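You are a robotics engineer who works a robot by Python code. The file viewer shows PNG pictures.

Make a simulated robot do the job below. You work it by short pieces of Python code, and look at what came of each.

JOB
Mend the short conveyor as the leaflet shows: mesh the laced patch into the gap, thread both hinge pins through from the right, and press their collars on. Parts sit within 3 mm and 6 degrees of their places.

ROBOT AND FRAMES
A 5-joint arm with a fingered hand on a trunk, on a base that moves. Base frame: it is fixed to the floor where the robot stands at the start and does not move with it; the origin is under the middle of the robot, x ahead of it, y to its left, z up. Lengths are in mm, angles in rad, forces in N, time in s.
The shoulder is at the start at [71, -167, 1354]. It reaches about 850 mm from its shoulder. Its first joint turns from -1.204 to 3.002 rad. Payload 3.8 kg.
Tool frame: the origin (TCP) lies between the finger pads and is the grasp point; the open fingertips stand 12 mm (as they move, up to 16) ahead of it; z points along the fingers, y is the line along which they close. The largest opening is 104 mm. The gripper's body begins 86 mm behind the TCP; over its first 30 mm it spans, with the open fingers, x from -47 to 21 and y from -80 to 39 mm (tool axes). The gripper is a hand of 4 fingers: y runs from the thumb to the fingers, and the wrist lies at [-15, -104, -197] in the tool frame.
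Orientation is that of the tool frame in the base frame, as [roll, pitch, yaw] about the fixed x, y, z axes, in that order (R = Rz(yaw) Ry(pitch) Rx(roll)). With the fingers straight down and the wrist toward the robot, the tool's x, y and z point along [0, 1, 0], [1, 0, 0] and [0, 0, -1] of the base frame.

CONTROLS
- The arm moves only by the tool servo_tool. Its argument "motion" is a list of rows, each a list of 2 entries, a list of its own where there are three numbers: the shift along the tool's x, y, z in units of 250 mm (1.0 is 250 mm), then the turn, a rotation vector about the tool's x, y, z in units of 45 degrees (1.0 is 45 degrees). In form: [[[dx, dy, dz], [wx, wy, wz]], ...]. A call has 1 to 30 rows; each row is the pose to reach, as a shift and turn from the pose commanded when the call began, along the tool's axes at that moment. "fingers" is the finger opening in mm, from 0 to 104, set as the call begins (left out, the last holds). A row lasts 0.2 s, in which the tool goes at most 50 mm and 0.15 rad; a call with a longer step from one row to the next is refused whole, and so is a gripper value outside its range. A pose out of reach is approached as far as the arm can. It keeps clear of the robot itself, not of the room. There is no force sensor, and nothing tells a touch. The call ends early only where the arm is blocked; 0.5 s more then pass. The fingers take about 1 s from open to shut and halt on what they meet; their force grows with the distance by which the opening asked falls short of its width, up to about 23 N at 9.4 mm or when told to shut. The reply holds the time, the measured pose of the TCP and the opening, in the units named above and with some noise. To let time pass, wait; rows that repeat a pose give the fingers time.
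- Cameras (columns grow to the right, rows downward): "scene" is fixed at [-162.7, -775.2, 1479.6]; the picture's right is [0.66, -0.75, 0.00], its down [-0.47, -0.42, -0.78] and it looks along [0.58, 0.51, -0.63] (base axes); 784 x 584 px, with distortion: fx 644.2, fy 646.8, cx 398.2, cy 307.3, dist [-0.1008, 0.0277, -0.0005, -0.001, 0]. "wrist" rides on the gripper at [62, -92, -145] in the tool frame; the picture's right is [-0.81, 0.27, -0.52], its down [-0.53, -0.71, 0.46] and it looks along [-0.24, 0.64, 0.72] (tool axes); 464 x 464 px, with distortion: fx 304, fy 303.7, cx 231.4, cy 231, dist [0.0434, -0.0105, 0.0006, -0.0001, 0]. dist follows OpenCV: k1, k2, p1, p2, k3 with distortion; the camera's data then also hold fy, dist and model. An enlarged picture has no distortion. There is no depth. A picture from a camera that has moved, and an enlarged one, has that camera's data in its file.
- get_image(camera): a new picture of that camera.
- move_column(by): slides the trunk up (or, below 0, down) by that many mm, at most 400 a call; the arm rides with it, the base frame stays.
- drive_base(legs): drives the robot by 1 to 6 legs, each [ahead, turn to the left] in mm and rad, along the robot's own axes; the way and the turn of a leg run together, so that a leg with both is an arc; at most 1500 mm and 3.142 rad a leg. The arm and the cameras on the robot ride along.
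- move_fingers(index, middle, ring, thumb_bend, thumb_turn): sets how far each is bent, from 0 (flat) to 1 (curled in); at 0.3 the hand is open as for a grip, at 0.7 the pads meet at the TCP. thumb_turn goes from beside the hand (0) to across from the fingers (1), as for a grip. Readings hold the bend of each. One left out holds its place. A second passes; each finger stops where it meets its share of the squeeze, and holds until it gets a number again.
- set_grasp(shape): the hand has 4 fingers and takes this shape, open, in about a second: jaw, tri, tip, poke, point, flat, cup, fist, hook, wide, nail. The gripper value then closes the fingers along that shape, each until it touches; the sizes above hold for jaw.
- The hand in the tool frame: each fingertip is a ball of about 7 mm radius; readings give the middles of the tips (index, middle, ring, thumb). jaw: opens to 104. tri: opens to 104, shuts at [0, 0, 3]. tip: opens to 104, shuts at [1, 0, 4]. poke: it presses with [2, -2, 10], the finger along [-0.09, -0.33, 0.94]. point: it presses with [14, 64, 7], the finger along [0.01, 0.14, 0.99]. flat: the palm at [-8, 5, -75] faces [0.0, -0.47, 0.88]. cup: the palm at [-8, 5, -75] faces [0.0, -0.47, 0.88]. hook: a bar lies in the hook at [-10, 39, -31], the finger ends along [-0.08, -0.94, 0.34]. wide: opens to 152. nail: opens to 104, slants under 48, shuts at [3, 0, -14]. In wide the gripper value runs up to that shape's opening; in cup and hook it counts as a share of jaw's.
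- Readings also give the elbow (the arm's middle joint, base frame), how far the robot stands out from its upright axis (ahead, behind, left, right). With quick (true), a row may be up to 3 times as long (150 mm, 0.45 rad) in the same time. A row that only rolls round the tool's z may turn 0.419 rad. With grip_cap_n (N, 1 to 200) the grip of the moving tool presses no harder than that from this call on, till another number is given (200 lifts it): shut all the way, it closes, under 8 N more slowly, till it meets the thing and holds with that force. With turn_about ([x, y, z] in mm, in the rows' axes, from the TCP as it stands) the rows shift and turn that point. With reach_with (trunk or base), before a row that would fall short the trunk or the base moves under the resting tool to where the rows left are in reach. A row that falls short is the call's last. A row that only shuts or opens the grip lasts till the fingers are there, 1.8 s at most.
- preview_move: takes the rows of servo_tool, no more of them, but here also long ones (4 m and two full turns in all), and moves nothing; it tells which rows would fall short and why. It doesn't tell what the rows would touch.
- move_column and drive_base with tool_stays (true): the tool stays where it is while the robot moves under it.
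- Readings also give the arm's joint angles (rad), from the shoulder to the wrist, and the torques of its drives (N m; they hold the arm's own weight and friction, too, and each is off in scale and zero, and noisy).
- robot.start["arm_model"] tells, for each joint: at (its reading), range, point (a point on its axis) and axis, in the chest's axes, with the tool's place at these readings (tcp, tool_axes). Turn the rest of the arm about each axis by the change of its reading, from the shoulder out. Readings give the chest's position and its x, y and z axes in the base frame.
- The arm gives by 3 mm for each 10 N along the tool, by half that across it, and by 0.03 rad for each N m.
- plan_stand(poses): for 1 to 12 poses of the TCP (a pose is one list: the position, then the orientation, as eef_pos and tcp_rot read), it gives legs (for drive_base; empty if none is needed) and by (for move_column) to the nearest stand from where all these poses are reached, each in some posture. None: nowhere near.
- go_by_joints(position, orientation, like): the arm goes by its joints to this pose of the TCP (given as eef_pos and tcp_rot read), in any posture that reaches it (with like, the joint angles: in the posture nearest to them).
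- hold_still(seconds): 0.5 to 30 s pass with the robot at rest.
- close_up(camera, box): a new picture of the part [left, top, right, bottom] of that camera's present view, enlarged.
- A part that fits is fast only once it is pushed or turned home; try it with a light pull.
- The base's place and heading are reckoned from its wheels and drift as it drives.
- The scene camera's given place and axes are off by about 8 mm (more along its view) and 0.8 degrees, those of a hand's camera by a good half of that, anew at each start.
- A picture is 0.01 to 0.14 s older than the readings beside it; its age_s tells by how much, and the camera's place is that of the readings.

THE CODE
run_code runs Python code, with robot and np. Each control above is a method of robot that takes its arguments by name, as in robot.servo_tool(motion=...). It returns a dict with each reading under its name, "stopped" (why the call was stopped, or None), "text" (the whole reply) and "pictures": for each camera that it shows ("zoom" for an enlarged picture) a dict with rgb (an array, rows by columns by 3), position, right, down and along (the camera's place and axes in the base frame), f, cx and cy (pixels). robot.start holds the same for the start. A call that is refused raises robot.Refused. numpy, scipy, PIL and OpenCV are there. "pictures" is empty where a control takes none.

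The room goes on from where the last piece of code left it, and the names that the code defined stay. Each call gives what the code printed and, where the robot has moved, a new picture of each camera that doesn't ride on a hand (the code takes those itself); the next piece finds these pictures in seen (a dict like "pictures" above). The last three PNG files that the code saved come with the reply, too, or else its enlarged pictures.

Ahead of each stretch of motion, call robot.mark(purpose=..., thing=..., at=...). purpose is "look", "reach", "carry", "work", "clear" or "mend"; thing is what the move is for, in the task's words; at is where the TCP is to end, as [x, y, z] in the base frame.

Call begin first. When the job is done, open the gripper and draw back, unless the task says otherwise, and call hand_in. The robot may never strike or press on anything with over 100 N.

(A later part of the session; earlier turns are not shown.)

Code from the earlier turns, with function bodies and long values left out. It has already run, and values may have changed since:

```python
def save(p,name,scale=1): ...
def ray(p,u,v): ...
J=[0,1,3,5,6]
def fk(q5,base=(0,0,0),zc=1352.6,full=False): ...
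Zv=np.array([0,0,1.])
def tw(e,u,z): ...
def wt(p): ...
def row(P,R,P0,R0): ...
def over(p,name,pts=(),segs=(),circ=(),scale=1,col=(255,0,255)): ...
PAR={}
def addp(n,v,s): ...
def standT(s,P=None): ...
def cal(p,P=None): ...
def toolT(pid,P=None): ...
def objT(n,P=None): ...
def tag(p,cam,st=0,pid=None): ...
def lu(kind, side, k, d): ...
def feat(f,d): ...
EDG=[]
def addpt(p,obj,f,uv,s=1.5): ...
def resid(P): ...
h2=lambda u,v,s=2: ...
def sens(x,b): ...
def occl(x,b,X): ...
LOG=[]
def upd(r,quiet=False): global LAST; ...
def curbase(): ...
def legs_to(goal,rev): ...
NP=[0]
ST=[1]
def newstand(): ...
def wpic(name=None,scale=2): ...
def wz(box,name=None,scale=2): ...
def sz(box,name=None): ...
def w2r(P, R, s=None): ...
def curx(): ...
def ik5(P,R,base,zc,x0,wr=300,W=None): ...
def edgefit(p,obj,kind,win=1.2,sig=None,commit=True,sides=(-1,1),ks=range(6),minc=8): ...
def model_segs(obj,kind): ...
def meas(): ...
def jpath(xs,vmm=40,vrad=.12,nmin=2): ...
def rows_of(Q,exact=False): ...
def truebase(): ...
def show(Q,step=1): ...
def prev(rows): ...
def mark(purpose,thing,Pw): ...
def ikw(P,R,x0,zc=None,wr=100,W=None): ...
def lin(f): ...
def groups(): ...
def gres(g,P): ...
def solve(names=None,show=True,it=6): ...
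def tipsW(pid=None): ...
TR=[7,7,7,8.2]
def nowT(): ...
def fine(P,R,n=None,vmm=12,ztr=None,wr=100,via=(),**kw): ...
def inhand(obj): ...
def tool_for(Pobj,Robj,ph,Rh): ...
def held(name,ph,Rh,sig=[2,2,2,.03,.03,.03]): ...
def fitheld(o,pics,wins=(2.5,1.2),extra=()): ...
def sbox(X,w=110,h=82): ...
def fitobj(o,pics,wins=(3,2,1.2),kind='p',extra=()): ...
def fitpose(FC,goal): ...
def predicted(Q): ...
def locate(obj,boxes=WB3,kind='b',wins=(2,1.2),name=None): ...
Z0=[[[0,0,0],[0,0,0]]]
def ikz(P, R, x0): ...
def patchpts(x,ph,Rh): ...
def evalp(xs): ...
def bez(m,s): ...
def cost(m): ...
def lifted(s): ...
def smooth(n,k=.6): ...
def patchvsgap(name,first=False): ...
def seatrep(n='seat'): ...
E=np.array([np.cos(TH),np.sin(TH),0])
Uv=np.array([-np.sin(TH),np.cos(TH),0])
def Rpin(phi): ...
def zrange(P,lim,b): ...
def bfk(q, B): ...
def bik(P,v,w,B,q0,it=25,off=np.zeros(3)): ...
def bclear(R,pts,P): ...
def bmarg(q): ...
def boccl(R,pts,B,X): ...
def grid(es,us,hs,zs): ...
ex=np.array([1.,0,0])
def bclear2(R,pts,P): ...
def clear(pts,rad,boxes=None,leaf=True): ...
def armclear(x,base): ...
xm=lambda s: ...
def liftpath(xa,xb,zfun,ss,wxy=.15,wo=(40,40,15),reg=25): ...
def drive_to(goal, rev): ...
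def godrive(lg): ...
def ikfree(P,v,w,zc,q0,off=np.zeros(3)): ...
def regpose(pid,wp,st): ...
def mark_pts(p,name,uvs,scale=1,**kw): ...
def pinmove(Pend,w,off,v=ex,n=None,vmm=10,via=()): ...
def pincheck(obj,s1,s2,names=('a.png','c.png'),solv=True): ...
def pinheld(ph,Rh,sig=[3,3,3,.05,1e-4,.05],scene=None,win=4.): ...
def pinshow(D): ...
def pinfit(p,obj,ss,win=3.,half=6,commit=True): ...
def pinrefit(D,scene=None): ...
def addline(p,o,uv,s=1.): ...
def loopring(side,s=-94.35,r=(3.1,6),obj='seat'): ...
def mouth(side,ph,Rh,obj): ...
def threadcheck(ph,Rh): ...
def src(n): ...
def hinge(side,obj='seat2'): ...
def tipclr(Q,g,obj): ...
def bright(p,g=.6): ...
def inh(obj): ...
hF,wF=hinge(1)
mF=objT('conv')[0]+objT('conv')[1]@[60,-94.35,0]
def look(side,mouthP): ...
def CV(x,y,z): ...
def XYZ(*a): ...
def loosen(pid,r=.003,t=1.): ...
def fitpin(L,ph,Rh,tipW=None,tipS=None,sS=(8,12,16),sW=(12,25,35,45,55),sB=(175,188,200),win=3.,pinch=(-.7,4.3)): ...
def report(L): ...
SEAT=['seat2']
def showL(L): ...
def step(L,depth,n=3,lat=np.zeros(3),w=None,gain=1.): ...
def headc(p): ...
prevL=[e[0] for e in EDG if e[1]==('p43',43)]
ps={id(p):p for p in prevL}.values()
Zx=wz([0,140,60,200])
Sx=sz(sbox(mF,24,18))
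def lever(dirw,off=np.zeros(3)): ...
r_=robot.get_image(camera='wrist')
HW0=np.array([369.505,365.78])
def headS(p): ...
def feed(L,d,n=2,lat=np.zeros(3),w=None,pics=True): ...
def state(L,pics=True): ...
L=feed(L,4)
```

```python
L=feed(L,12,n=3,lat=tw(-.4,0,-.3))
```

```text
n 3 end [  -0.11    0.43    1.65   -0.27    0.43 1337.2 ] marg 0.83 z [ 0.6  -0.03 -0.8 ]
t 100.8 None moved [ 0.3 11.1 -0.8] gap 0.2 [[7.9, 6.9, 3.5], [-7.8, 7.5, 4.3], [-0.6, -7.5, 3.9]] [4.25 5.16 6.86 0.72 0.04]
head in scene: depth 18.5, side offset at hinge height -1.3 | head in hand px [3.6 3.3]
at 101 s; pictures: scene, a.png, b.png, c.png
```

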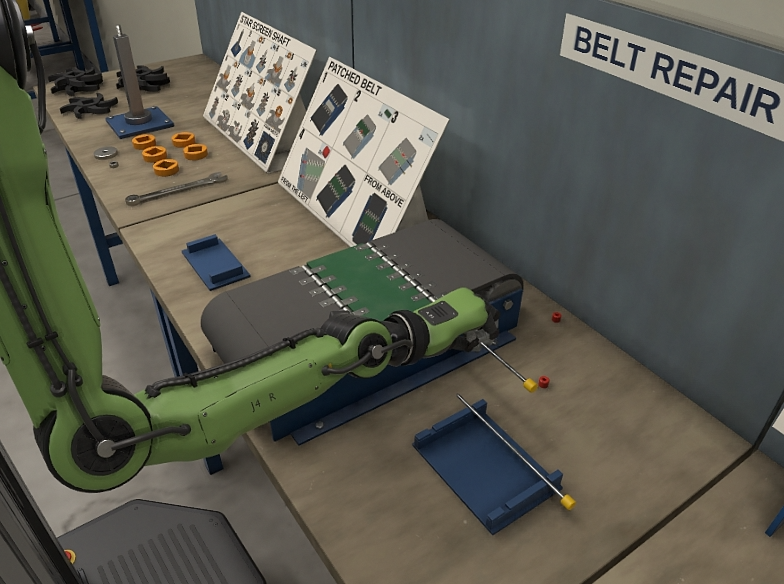

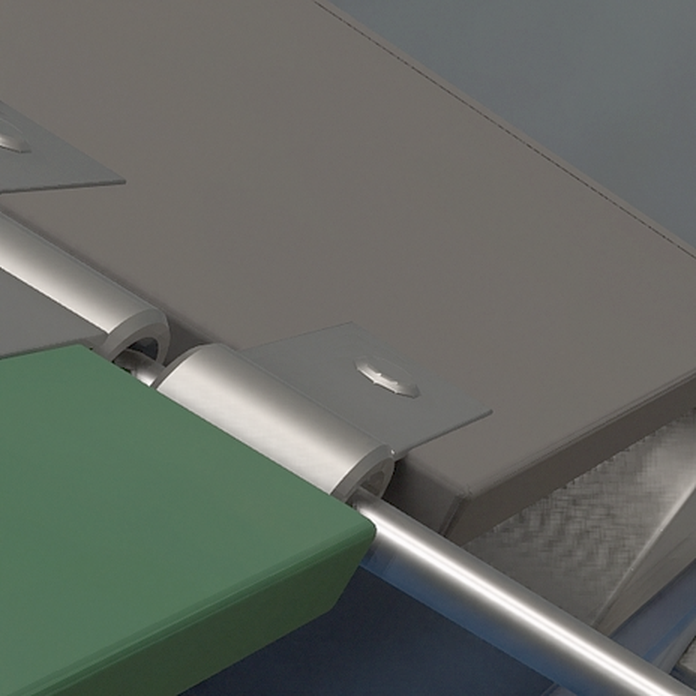

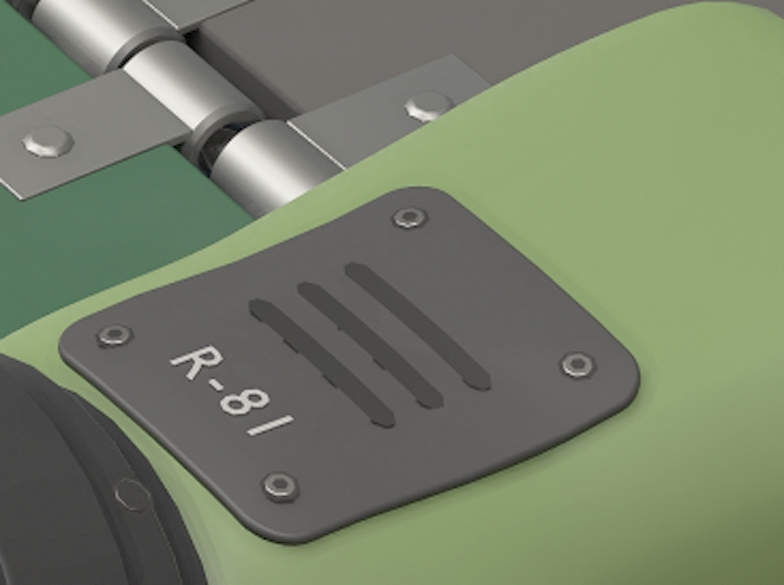

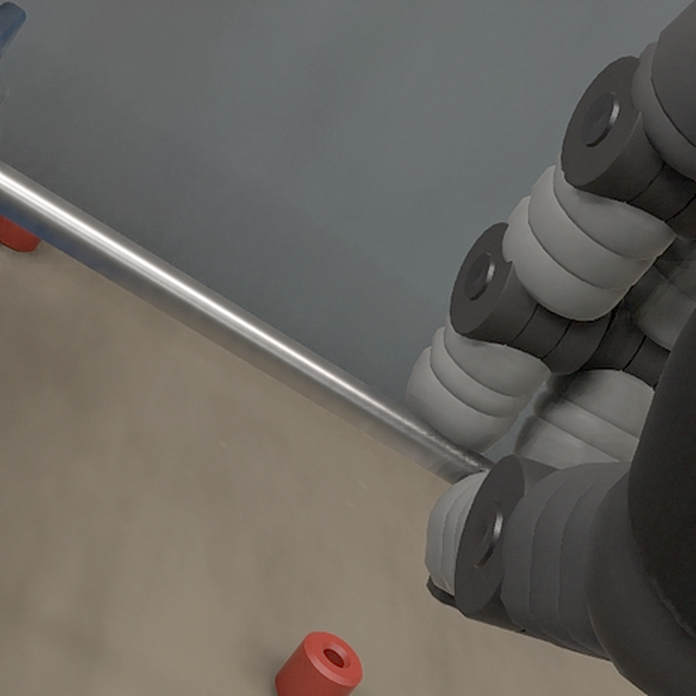

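```python
L=feed(L,20,n=4,lat=tw(.2,0,.2))
```

```text
n 4 end [  -0.11    0.38    1.68   -0.32    0.38 1337.2 ] marg 0.78 z [ 0.58 -0.03 -0.81]
t 102.1 None moved [-0.1 20.5  0.4] gap 0.2 [[7.9, 6.9, 3.5], [-7.8, 7.5, 4.3], [-0.6, -10.0, 2.3]] [3.79 4.24 7.12 0.71 0.03]
head in scene: depth 38.9, side offset at hinge height -0.6 | head in hand px [3.5 4.1]
at 102 s; pictures: scene, a.png, b.png, c.png
```

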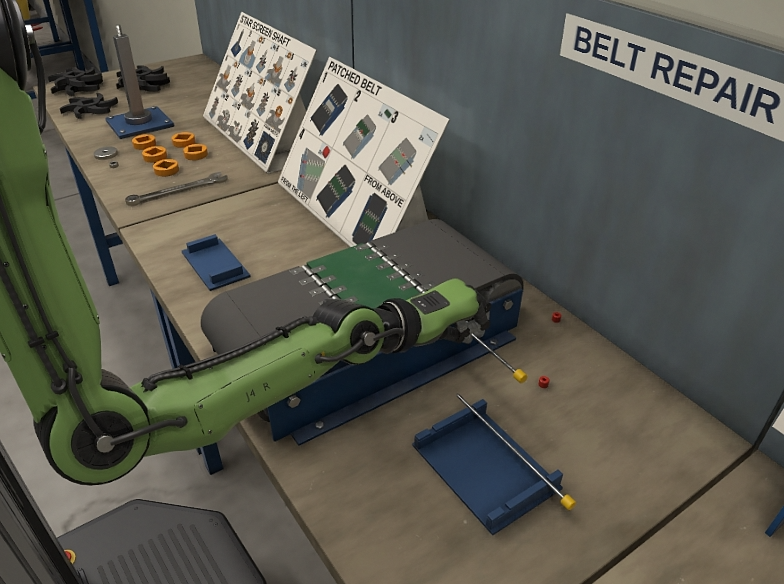

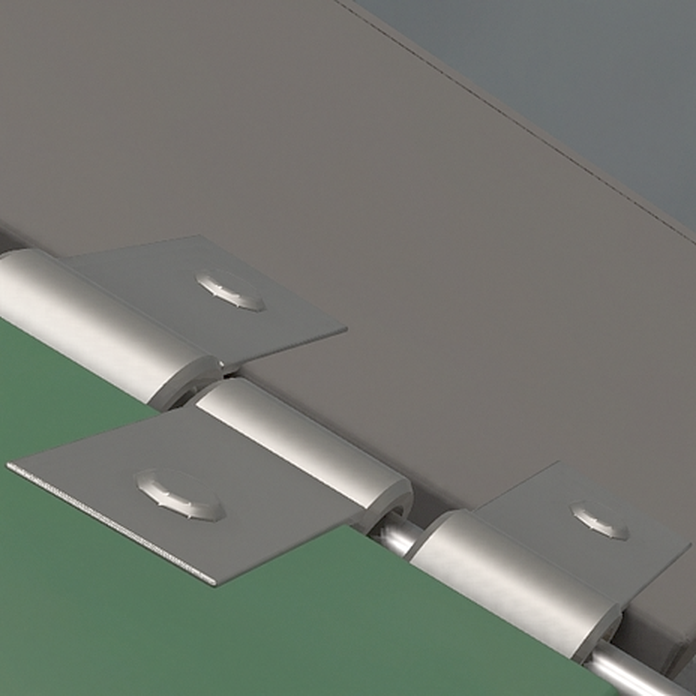

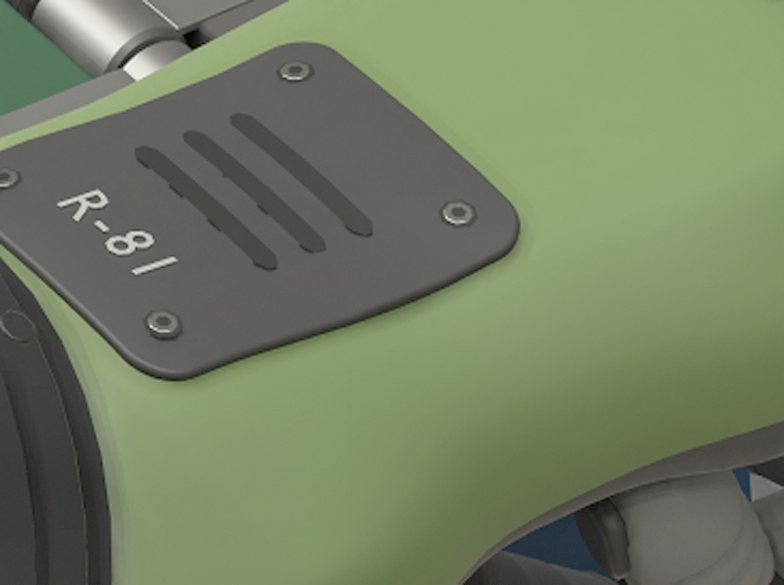

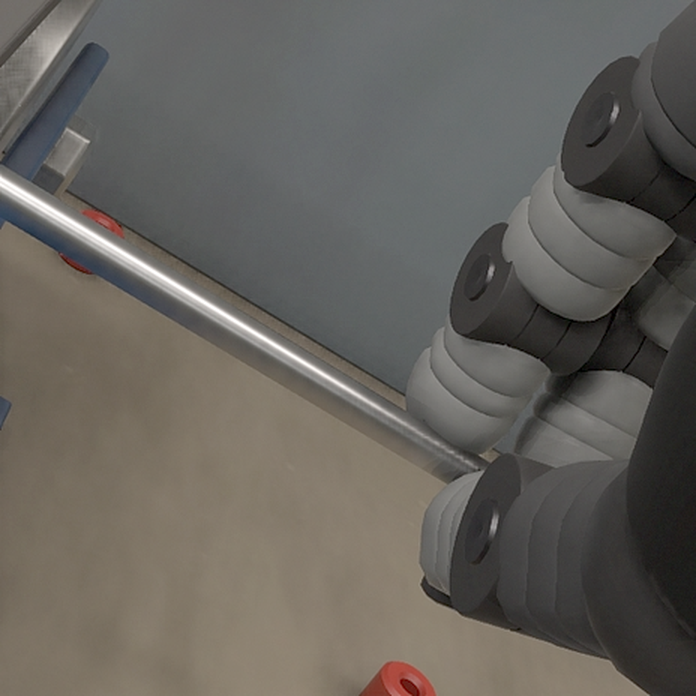

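```python
L=feed(L,55,n=7)
print(wt(nowT()[0]-hF).round(1))
```

```text
n 7 end [  -0.07    0.23    1.77   -0.54    0.23 1337.2 ] marg 0.63 z [ 0.5  -0.03 -0.86]
t 103.9 None moved [ 2.7 55.1  1.1] gap 0.2 [[8.4, 6.3, 3.7], [-7.8, 7.5, 4.3], [-0.6, -10.0, 2.3]] [4.66 2.71 6.97 0.85 0.05]
head in scene: depth 93.7, side offset at hinge height 1.3 | head in hand px [1.1 1.7]
[  -2.1 -122.1    5.9]
at 104 s; pictures: scene, a.png, b.png, c.png
```

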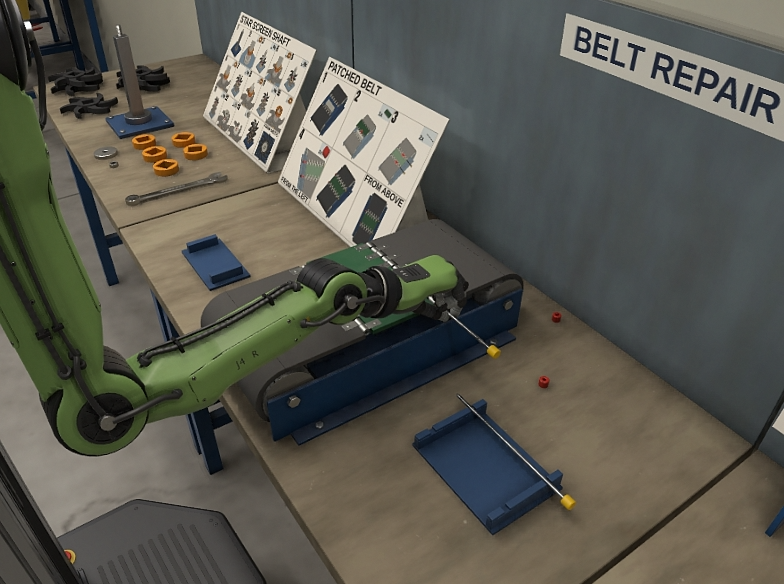

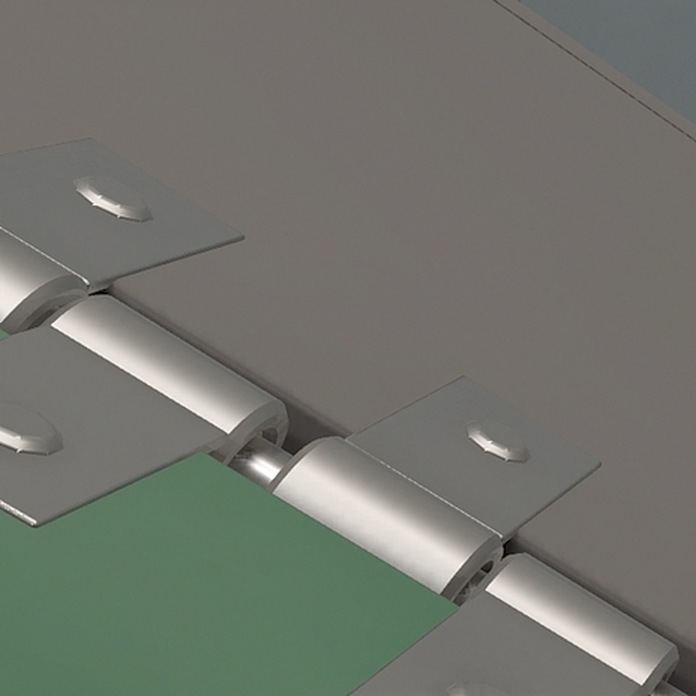

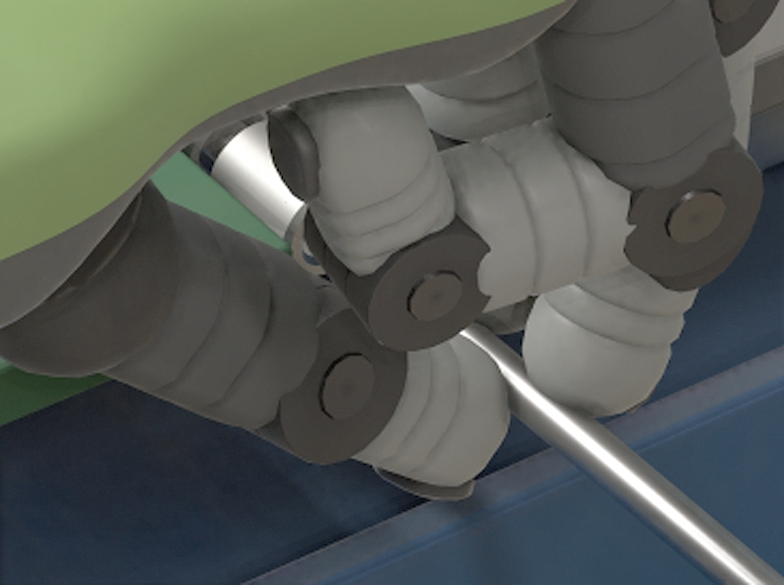

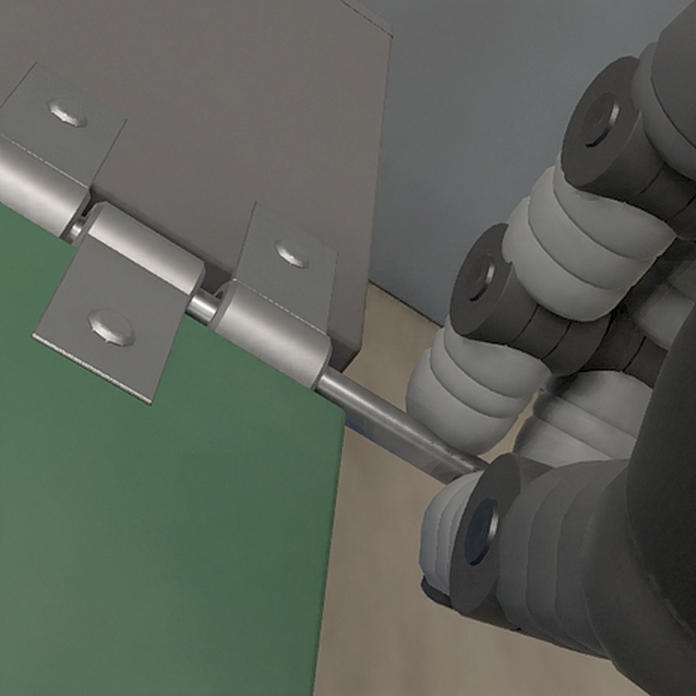

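```python
def regbelt(L=None):
    """register the last wrist pose on belt plates"""
    pid=NP[0];loosen(pid,.004,1.);Zs=[wz(b) for b in ([0,60,150,210],[0,180,150,330],[110,150,260,300])];n=0
    for w in (2.5,1.2):
        EDG[:]=[e for e in EDG if not any(e[0] is z for z in Zs)]
        n=sum(len(edgefit(z,'conv','b',win=w)) for z in Zs)
        if n: solve(['pn%d'%pid],show=False)
    print('edges',n,PAR['pn%d'%pid].round(4));return Zs
Zs=regbelt()
def pathmove(fun,n,w):
    """fun(s)->(world point, tool offset); pin direction w along tool x; returns rows,Q"""
    P0,R0=nowT();b=curbase();x=curx();Pk,Rk=fk(x[:5],b,x[5]);Rs,_=standT(ST[0]);B=np.array([[*b,x[5]]]);Rc_=Rk@R0.T;q=x[:5];Q=[];rows=[];w0=R0[:,0]
    for s in smooth(n):
        p,off=fun(s);ww=w0+(w-w0)*min(1,s*1.5);ww/=np.linalg.norm(ww)
        qq,err,R,_,pp=bik(Pk+Rs.T@(p-P0),ex,Rc_@ww,B,q,it=12,off=off);q=qq[0];Q.append(np.r_[q,x[5]]);rows.append(row(pp[0],R[0],Pk,Rk))
        if err[0]>.3: print('!! err',s,err)
    return rows,np.array(Q)
tc,Rc=objT('conv');wv=Rc[:,1];hF=CV(60,0,0)
P0,R0=nowT();s0=(P0-hF)@wv;o0=R0.T@(hF+wv*s0-P0);print(s0,o0)
oP=np.array([0,5.,3.]);s1=-94.35-(229.3-94.5)-15.5-7
fun=lambda s:(hF+wv*(s0+(s1-s0)*s),o0+(oP-o0)*np.clip((s-.6)/.4,0,1))
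rows,Q=pathmove(fun,7,wv);show(Q,2);print(prev(rows))
mark('reach','first hinge pin head',hF+wv*s1)
r=upd(robot.servo_tool(motion=Z0+rows,fingers=30))
r=upd(robot.servo_tool(motion=Z0,fingers=0,grip_cap_n=10))
wpic();Zc=wz([100,170,270,340]);Sm=sz(sbox(hF+wv*(s1+20),90,67))
kw=dict(segs=[(hF,hF+wv*-229)],circ=list(zip(tipsW(),TR)));over(bright(cal(Zc)),'a.png',scale=2,**kw);over(bright(cal(Sm)),'b.png',**kw)
```

```text
edges 0 [0. 0. 0. 0. 0. 0.]
-121.47758036044576 [ 0.188 -1.067  6.019]
[  -0.08    0.27    1.74   -0.45    0.26 1337.2 ] [ 526. -246.  894.] z [ 0.54 -0.03 -0.84] x [ 0.02  1.   -0.02] clr 20
[  -0.12    0.38    1.66   -0.25    0.39 1337.2 ] [ 526. -287.  893.] z [ 0.62 -0.01 -0.79] x [ 0.01  1.   -0.01] clr 32
[  -0.13    0.5     1.56   -0.09    0.51 1337.2 ] [ 524. -334.  891.] z [ 0.65  0.   -0.76] x [-0.  1. -0.] clr 50
[  -0.13    0.56    1.49   -0.      0.57 1337.2 ] [ 523. -364.  887.] z [ 0.66  0.   -0.75] x [-0.  1. -0.] clr 62
every row is in reach
t 107.1 stop None tcp(e,u,z) [ 513.2 -375.   888.6] rot [2.423, -0.004, 1.298] gap 29.2 
  q [-0.134, 0.562, 0.0, 1.489, 0.0, -0.005, 0.572] chest [-42.3, -8.3, 1337.2] base [-42.0, -10.9, -0.225] 
  tips [[9.4, 21.7, 4.5], [-9.1, 22.4, 3.9], [-24.8, -7.3, -55.9], [-0.7, -23.3, 2.6]] bend [0.59, 0.58, 0.95, 0.59, 1.0] tq [4.01, 6.52, 0.1, 5.67, 0.01, 0.61, 0.03]
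t 108.6 stop None tcp(e,u,z) [ 513.5 -374.8  888.5] rot [2.423, -0.003, 1.297] gap 0.2 
  q [-0.134, 0.56, 0.0, 1.489, 0.0, -0.007, 0.572] chest [-42.3, -8.4, 1337.2] base [-42.0, -10.9, -0.225] 
  tips [[9.3, 5.0, 4.3], [-9.2, 4.0, 3.8], [-24.8, -7.3, -55.9], [0.1, -4.1, 2.1]] bend [0.7, 0.71, 0.96, 0.7, 1.0] tq [3.63, 7.01, 0.21, 5.81, 0.02, 0.69, 0.07]
at 109 s; pictures: scene, a.png, b.png
```

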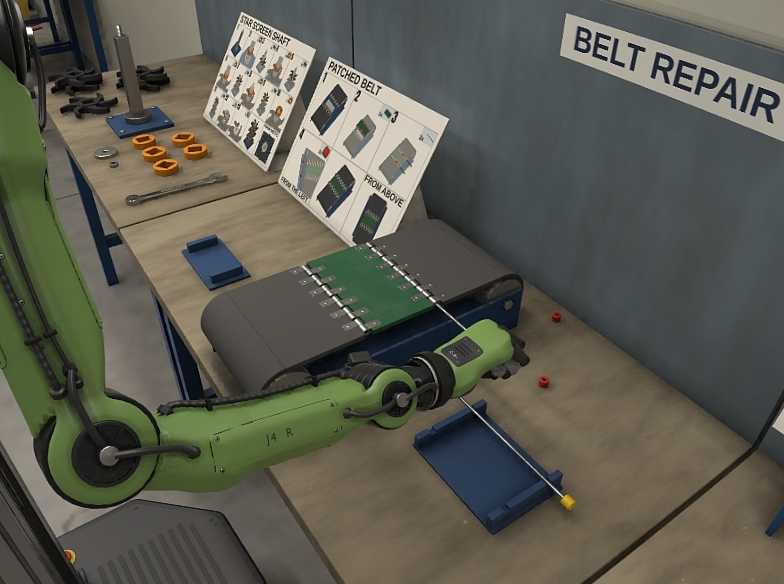

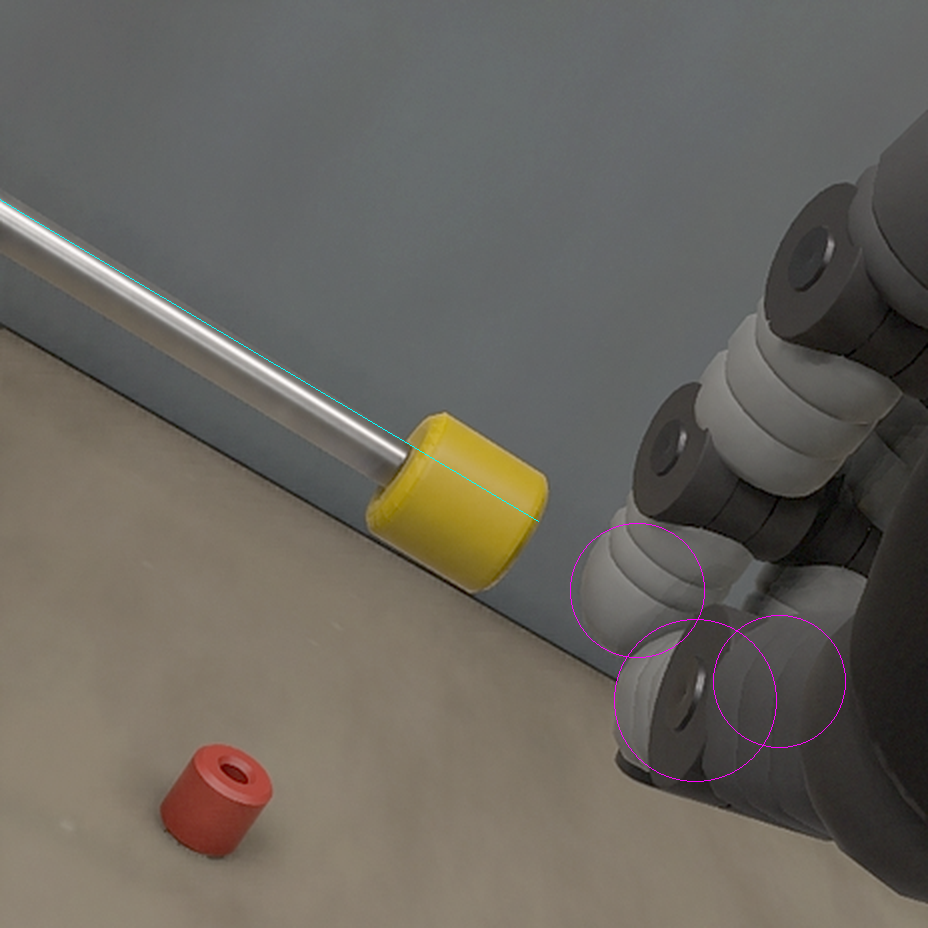

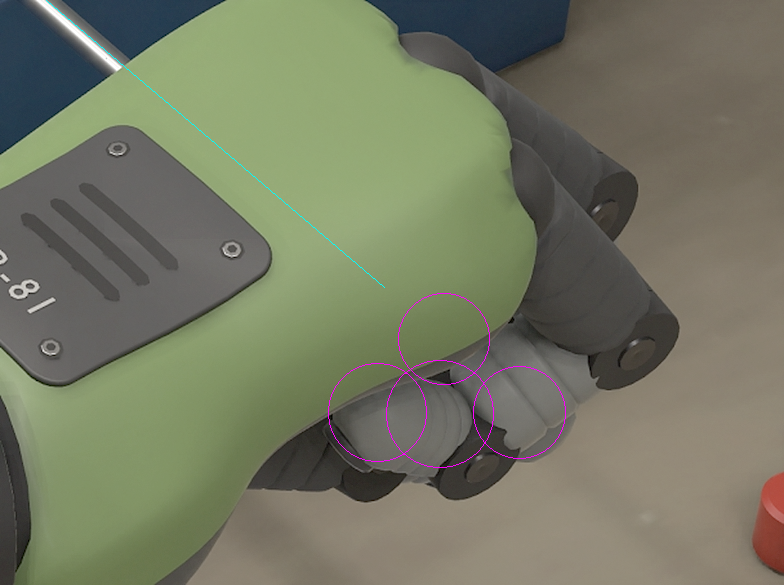

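```python
def slide(h,s1,n,lat=np.zeros(3),off=None):
    off=oP if off is None else off
    P0,R0=nowT();A=P0+R0@off;s0=(P0-h)@wv
    return pathmove(lambda s:(A+(wv*(s1-s0)+lat)*s,off),n,wv)
P0,R0=nowT();print(wt(P0+R0@oP-hF).round(1))
rows,Q=slide(hF,-137,11);print(prev(rows));show(Q,5)
mark('work','first hinge pin',hF+wv*-130)
r=upd(robot.servo_tool(motion=rows))
wpic();Zc=wz([100,170,270,340]);Sl=sz(sbox(hF+wv*100,60,45))
kw=dict(segs=[(hF,hF+wv*-229)],circ=list(zip(tipsW(),TR)));over(bright(cal(Zc)),'a.png',scale=2,**kw);save(bright(Sl),'b.png')
```

```text
[  -0.2 -251.5   -0.1]
every row is in reach
[  -0.13    0.55    1.5    -0.02    0.56 1337.2 ] [ 522. -359.  886.] z [ 0.65  0.   -0.76] x [-0.  1.  0.] clr 62
[  -0.13    0.42    1.62   -0.16    0.43 1337.2 ] [ 522. -301.  887.] z [ 0.63  0.   -0.77] x [-0.  1.  0.] clr 28
[  -0.12    0.29    1.69   -0.29    0.3  1337.2 ] [ 522. -250.  887.] z [ 0.6  0.  -0.8] x [-0.  1.  0.] clr 23
t 111.3 stop None tcp(e,u,z) [ 517.8 -259.8  886.1] rot [2.496, -0.002, 1.296] gap 0.2 
  q [-0.117, 0.284, 0.0, 1.688, 0.0, -0.284, 0.297] chest [-42.2, -8.4, 1337.2] base [-42.0, -10.9, -0.225] 
  tips [[9.2, 2.5, 3.9], [-8.1, 3.1, 3.3], [-25.2, -5.3, -63.9], [0.3, -2.6, 3.0]] bend [0.7, 0.71, 1.0, 0.7, 1.0] tq [3.61, 3.07, 0.22, 7.29, 0.0, 0.85, 0.08]
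at 112 s; pictures: scene, a.png, b.png
```

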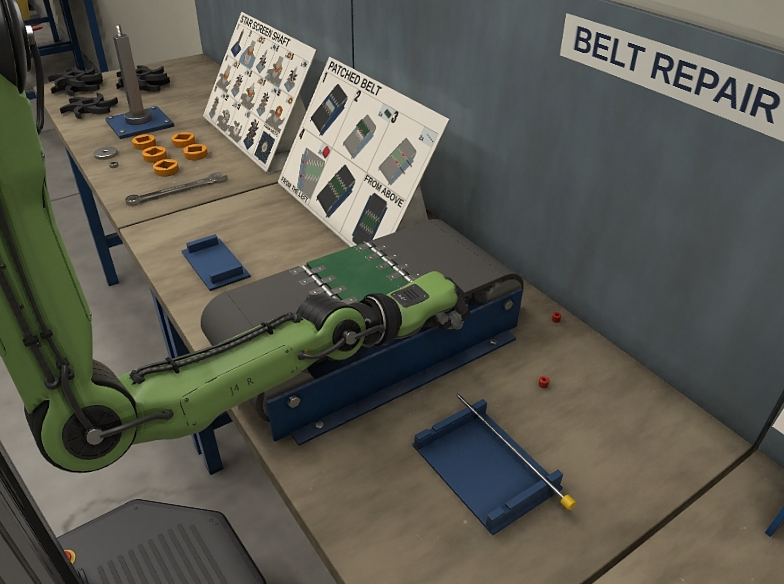

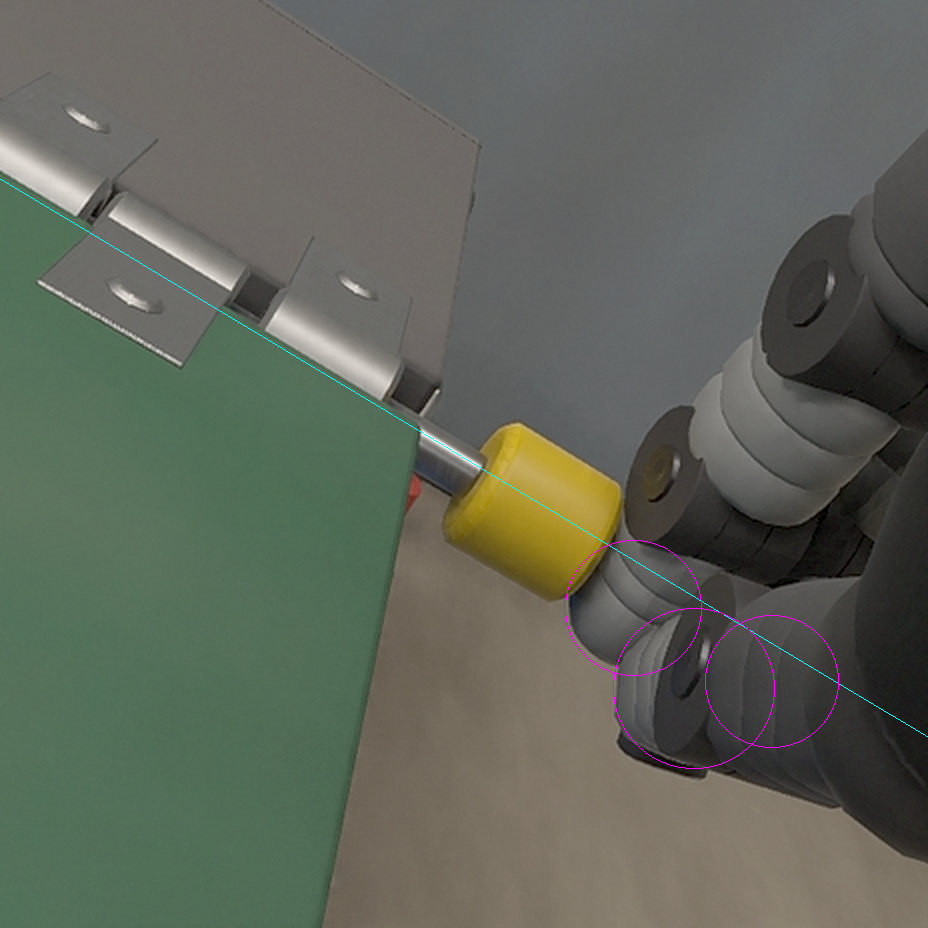

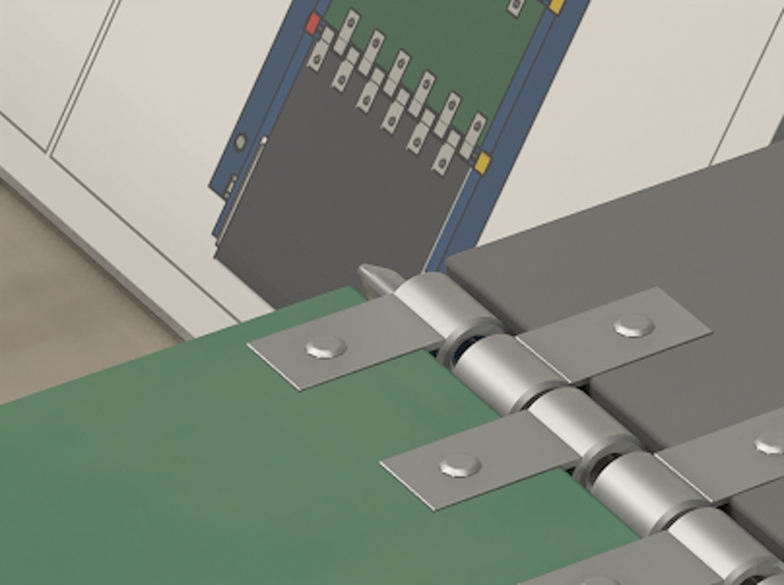

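```python
def tipdepth(p,uv,h):
    o,d=ray(cal(p),*uv);A=np.c_[d,-wv];s=np.linalg.lstsq(A,h-o,rcond=None)[0];return round(s[1],2),round(np.linalg.norm(o+d*s[0]-h-wv*s[1]),2)
print(tipdepth(Sl,(363,269),hF))
s_now=(nowT()[0]-hF)@wv
rows,Q=slide(hF,s_now+9,3,lat=tw(0,0,.8))
r=upd(robot.servo_tool(motion=rows))
wpic();Zc=wz([140,210,250,320]);Sl=sz(sbox(hF+wv*100,60,45))
save(bright(Zc),'a.png',2);over(bright(cal(Sl)),'b.png',pts=[hF+wv*114,hF+wv*119.65])
```

```text
(np.float64(108.18), np.float64(0.05))
t 115.6 stop None tcp(e,u,z) [ 517.3 -249.3  887.2] rot [2.503, 0.001, 1.297] gap 0.2 
  q [-0.113, 0.258, 0.0, 1.705, 0.0, -0.314, 0.267] chest [-42.4, -8.3, 1337.2] base [-42.0, -10.9, -0.225] 
  tips [[10.2, 4.4, 4.6], [-9.6, 3.4, 3.7], [-25.5, -6.0, -62.7], [1.3, -1.7, 2.8]] bend [0.7, 0.71, 1.0, 0.7, 1.0] tq [3.53, 3.46, 0.11, 6.72, 0.0, 0.84, 0.04]
at 117 s; pictures: scene, a.png, b.png
```

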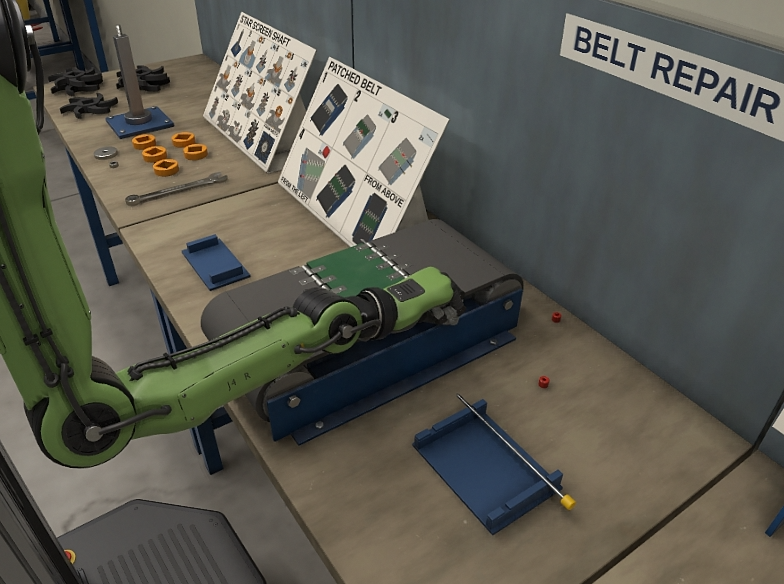

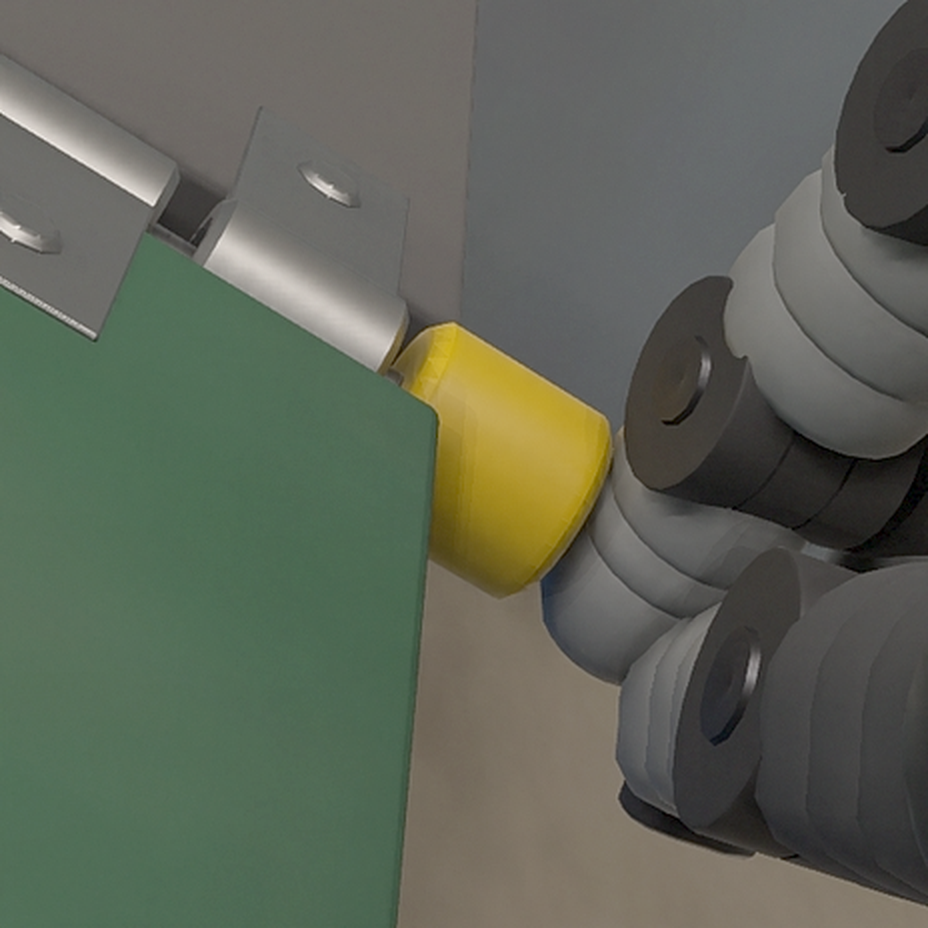

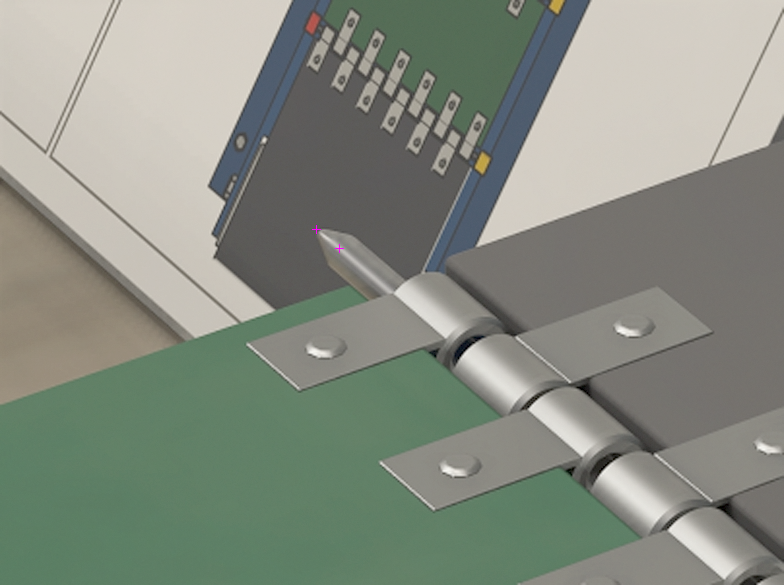

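```python
print(tipdepth(Sl,(321,234),hF))
A_=sz([340,190,410,250]);B_=sz([300,160,380,230]);C_=sz([270,135,345,205])
save(bright(A_,.8),'a.png');save(bright(B_,.8),'b.png');save(bright(C_,.8),'c.png')
```

```text
(np.float64(118.42), np.float64(0.13))
at 120 s; pictures: a.png, b.png, c.png
```

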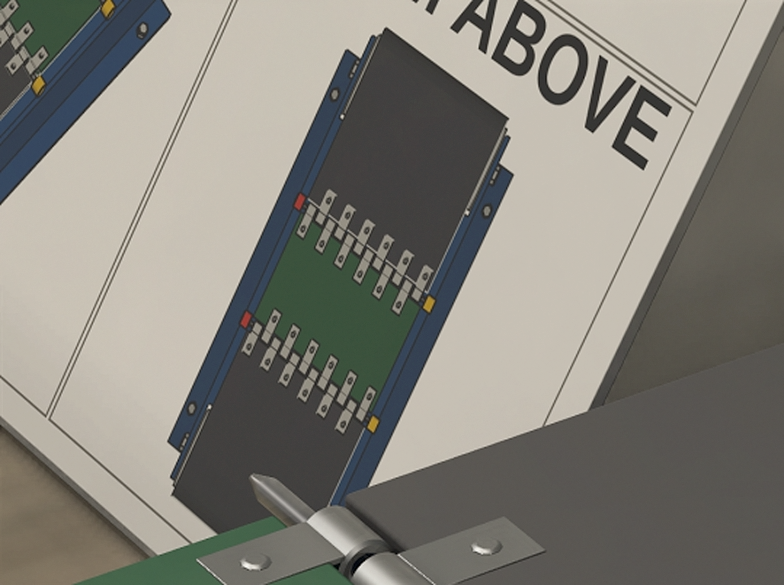

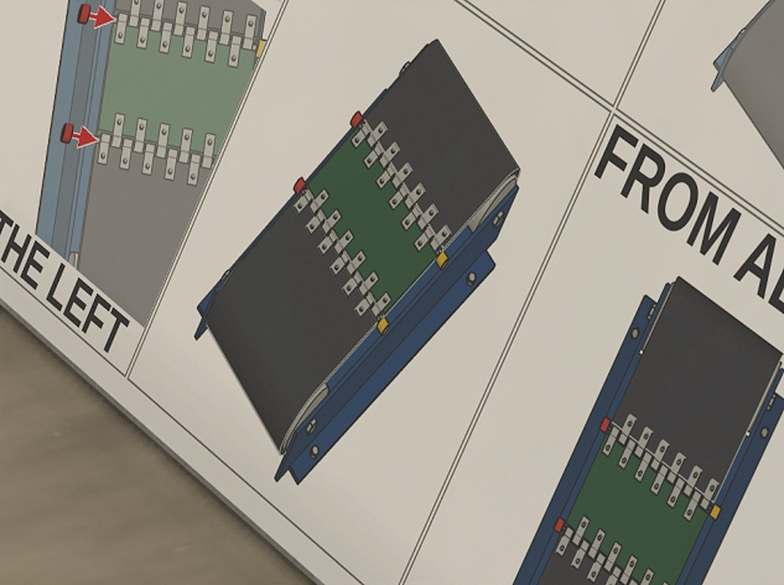

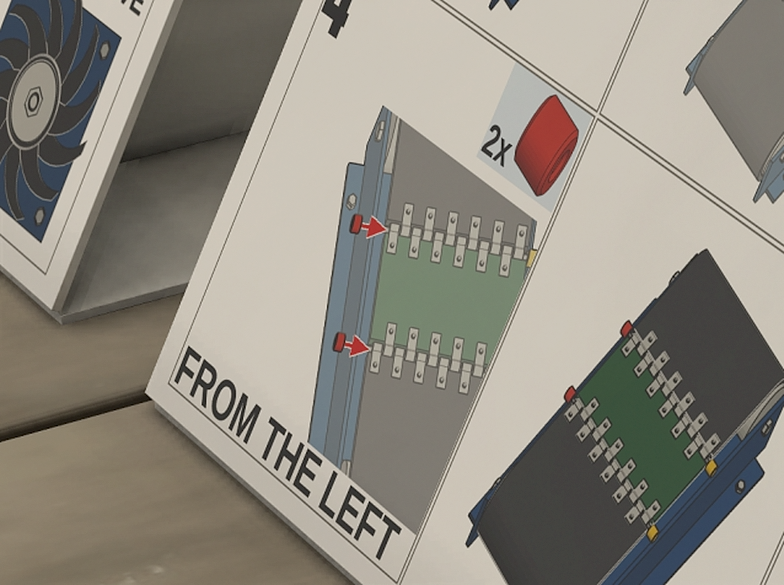

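```python
s_now=(nowT()[0]-hF)@wv
rows,Q=slide(hF,s_now+3.5,2,lat=tw(0,0,.3))
r=upd(robot.servo_tool(motion=rows))
wpic();Zc=wz([140,210,250,320]);Sl=sz(sbox(hF+wv*100,60,45))
save(bright(Zc),'a.png',2);over(bright(cal(Sl)),'b.png',pts=[hF+wv*114,hF+wv*119.65])
```

```text
t 122.5 stop None tcp(e,u,z) [ 516.6 -248.7  887.1] rot [2.514, 0.003, 1.296] gap 0.2 
  q [-0.11, 0.25, 0.0, 1.714, 0.0, -0.339, 0.257] chest [-42.4, -8.5, 1337.2] base [-42.0, -10.9, -0.225] 
  tips [[9.4, 4.4, 4.3], [-9.6, 3.4, 3.7], [-25.5, -6.0, -62.7], [1.3, -1.7, 2.8]] bend [0.7, 0.71, 1.0, 0.7, 1.0] tq [3.94, 2.47, 0.12, 7.49, 0.0, 0.88, 0.09]
at 124 s; pictures: scene, a.png, b.png
```

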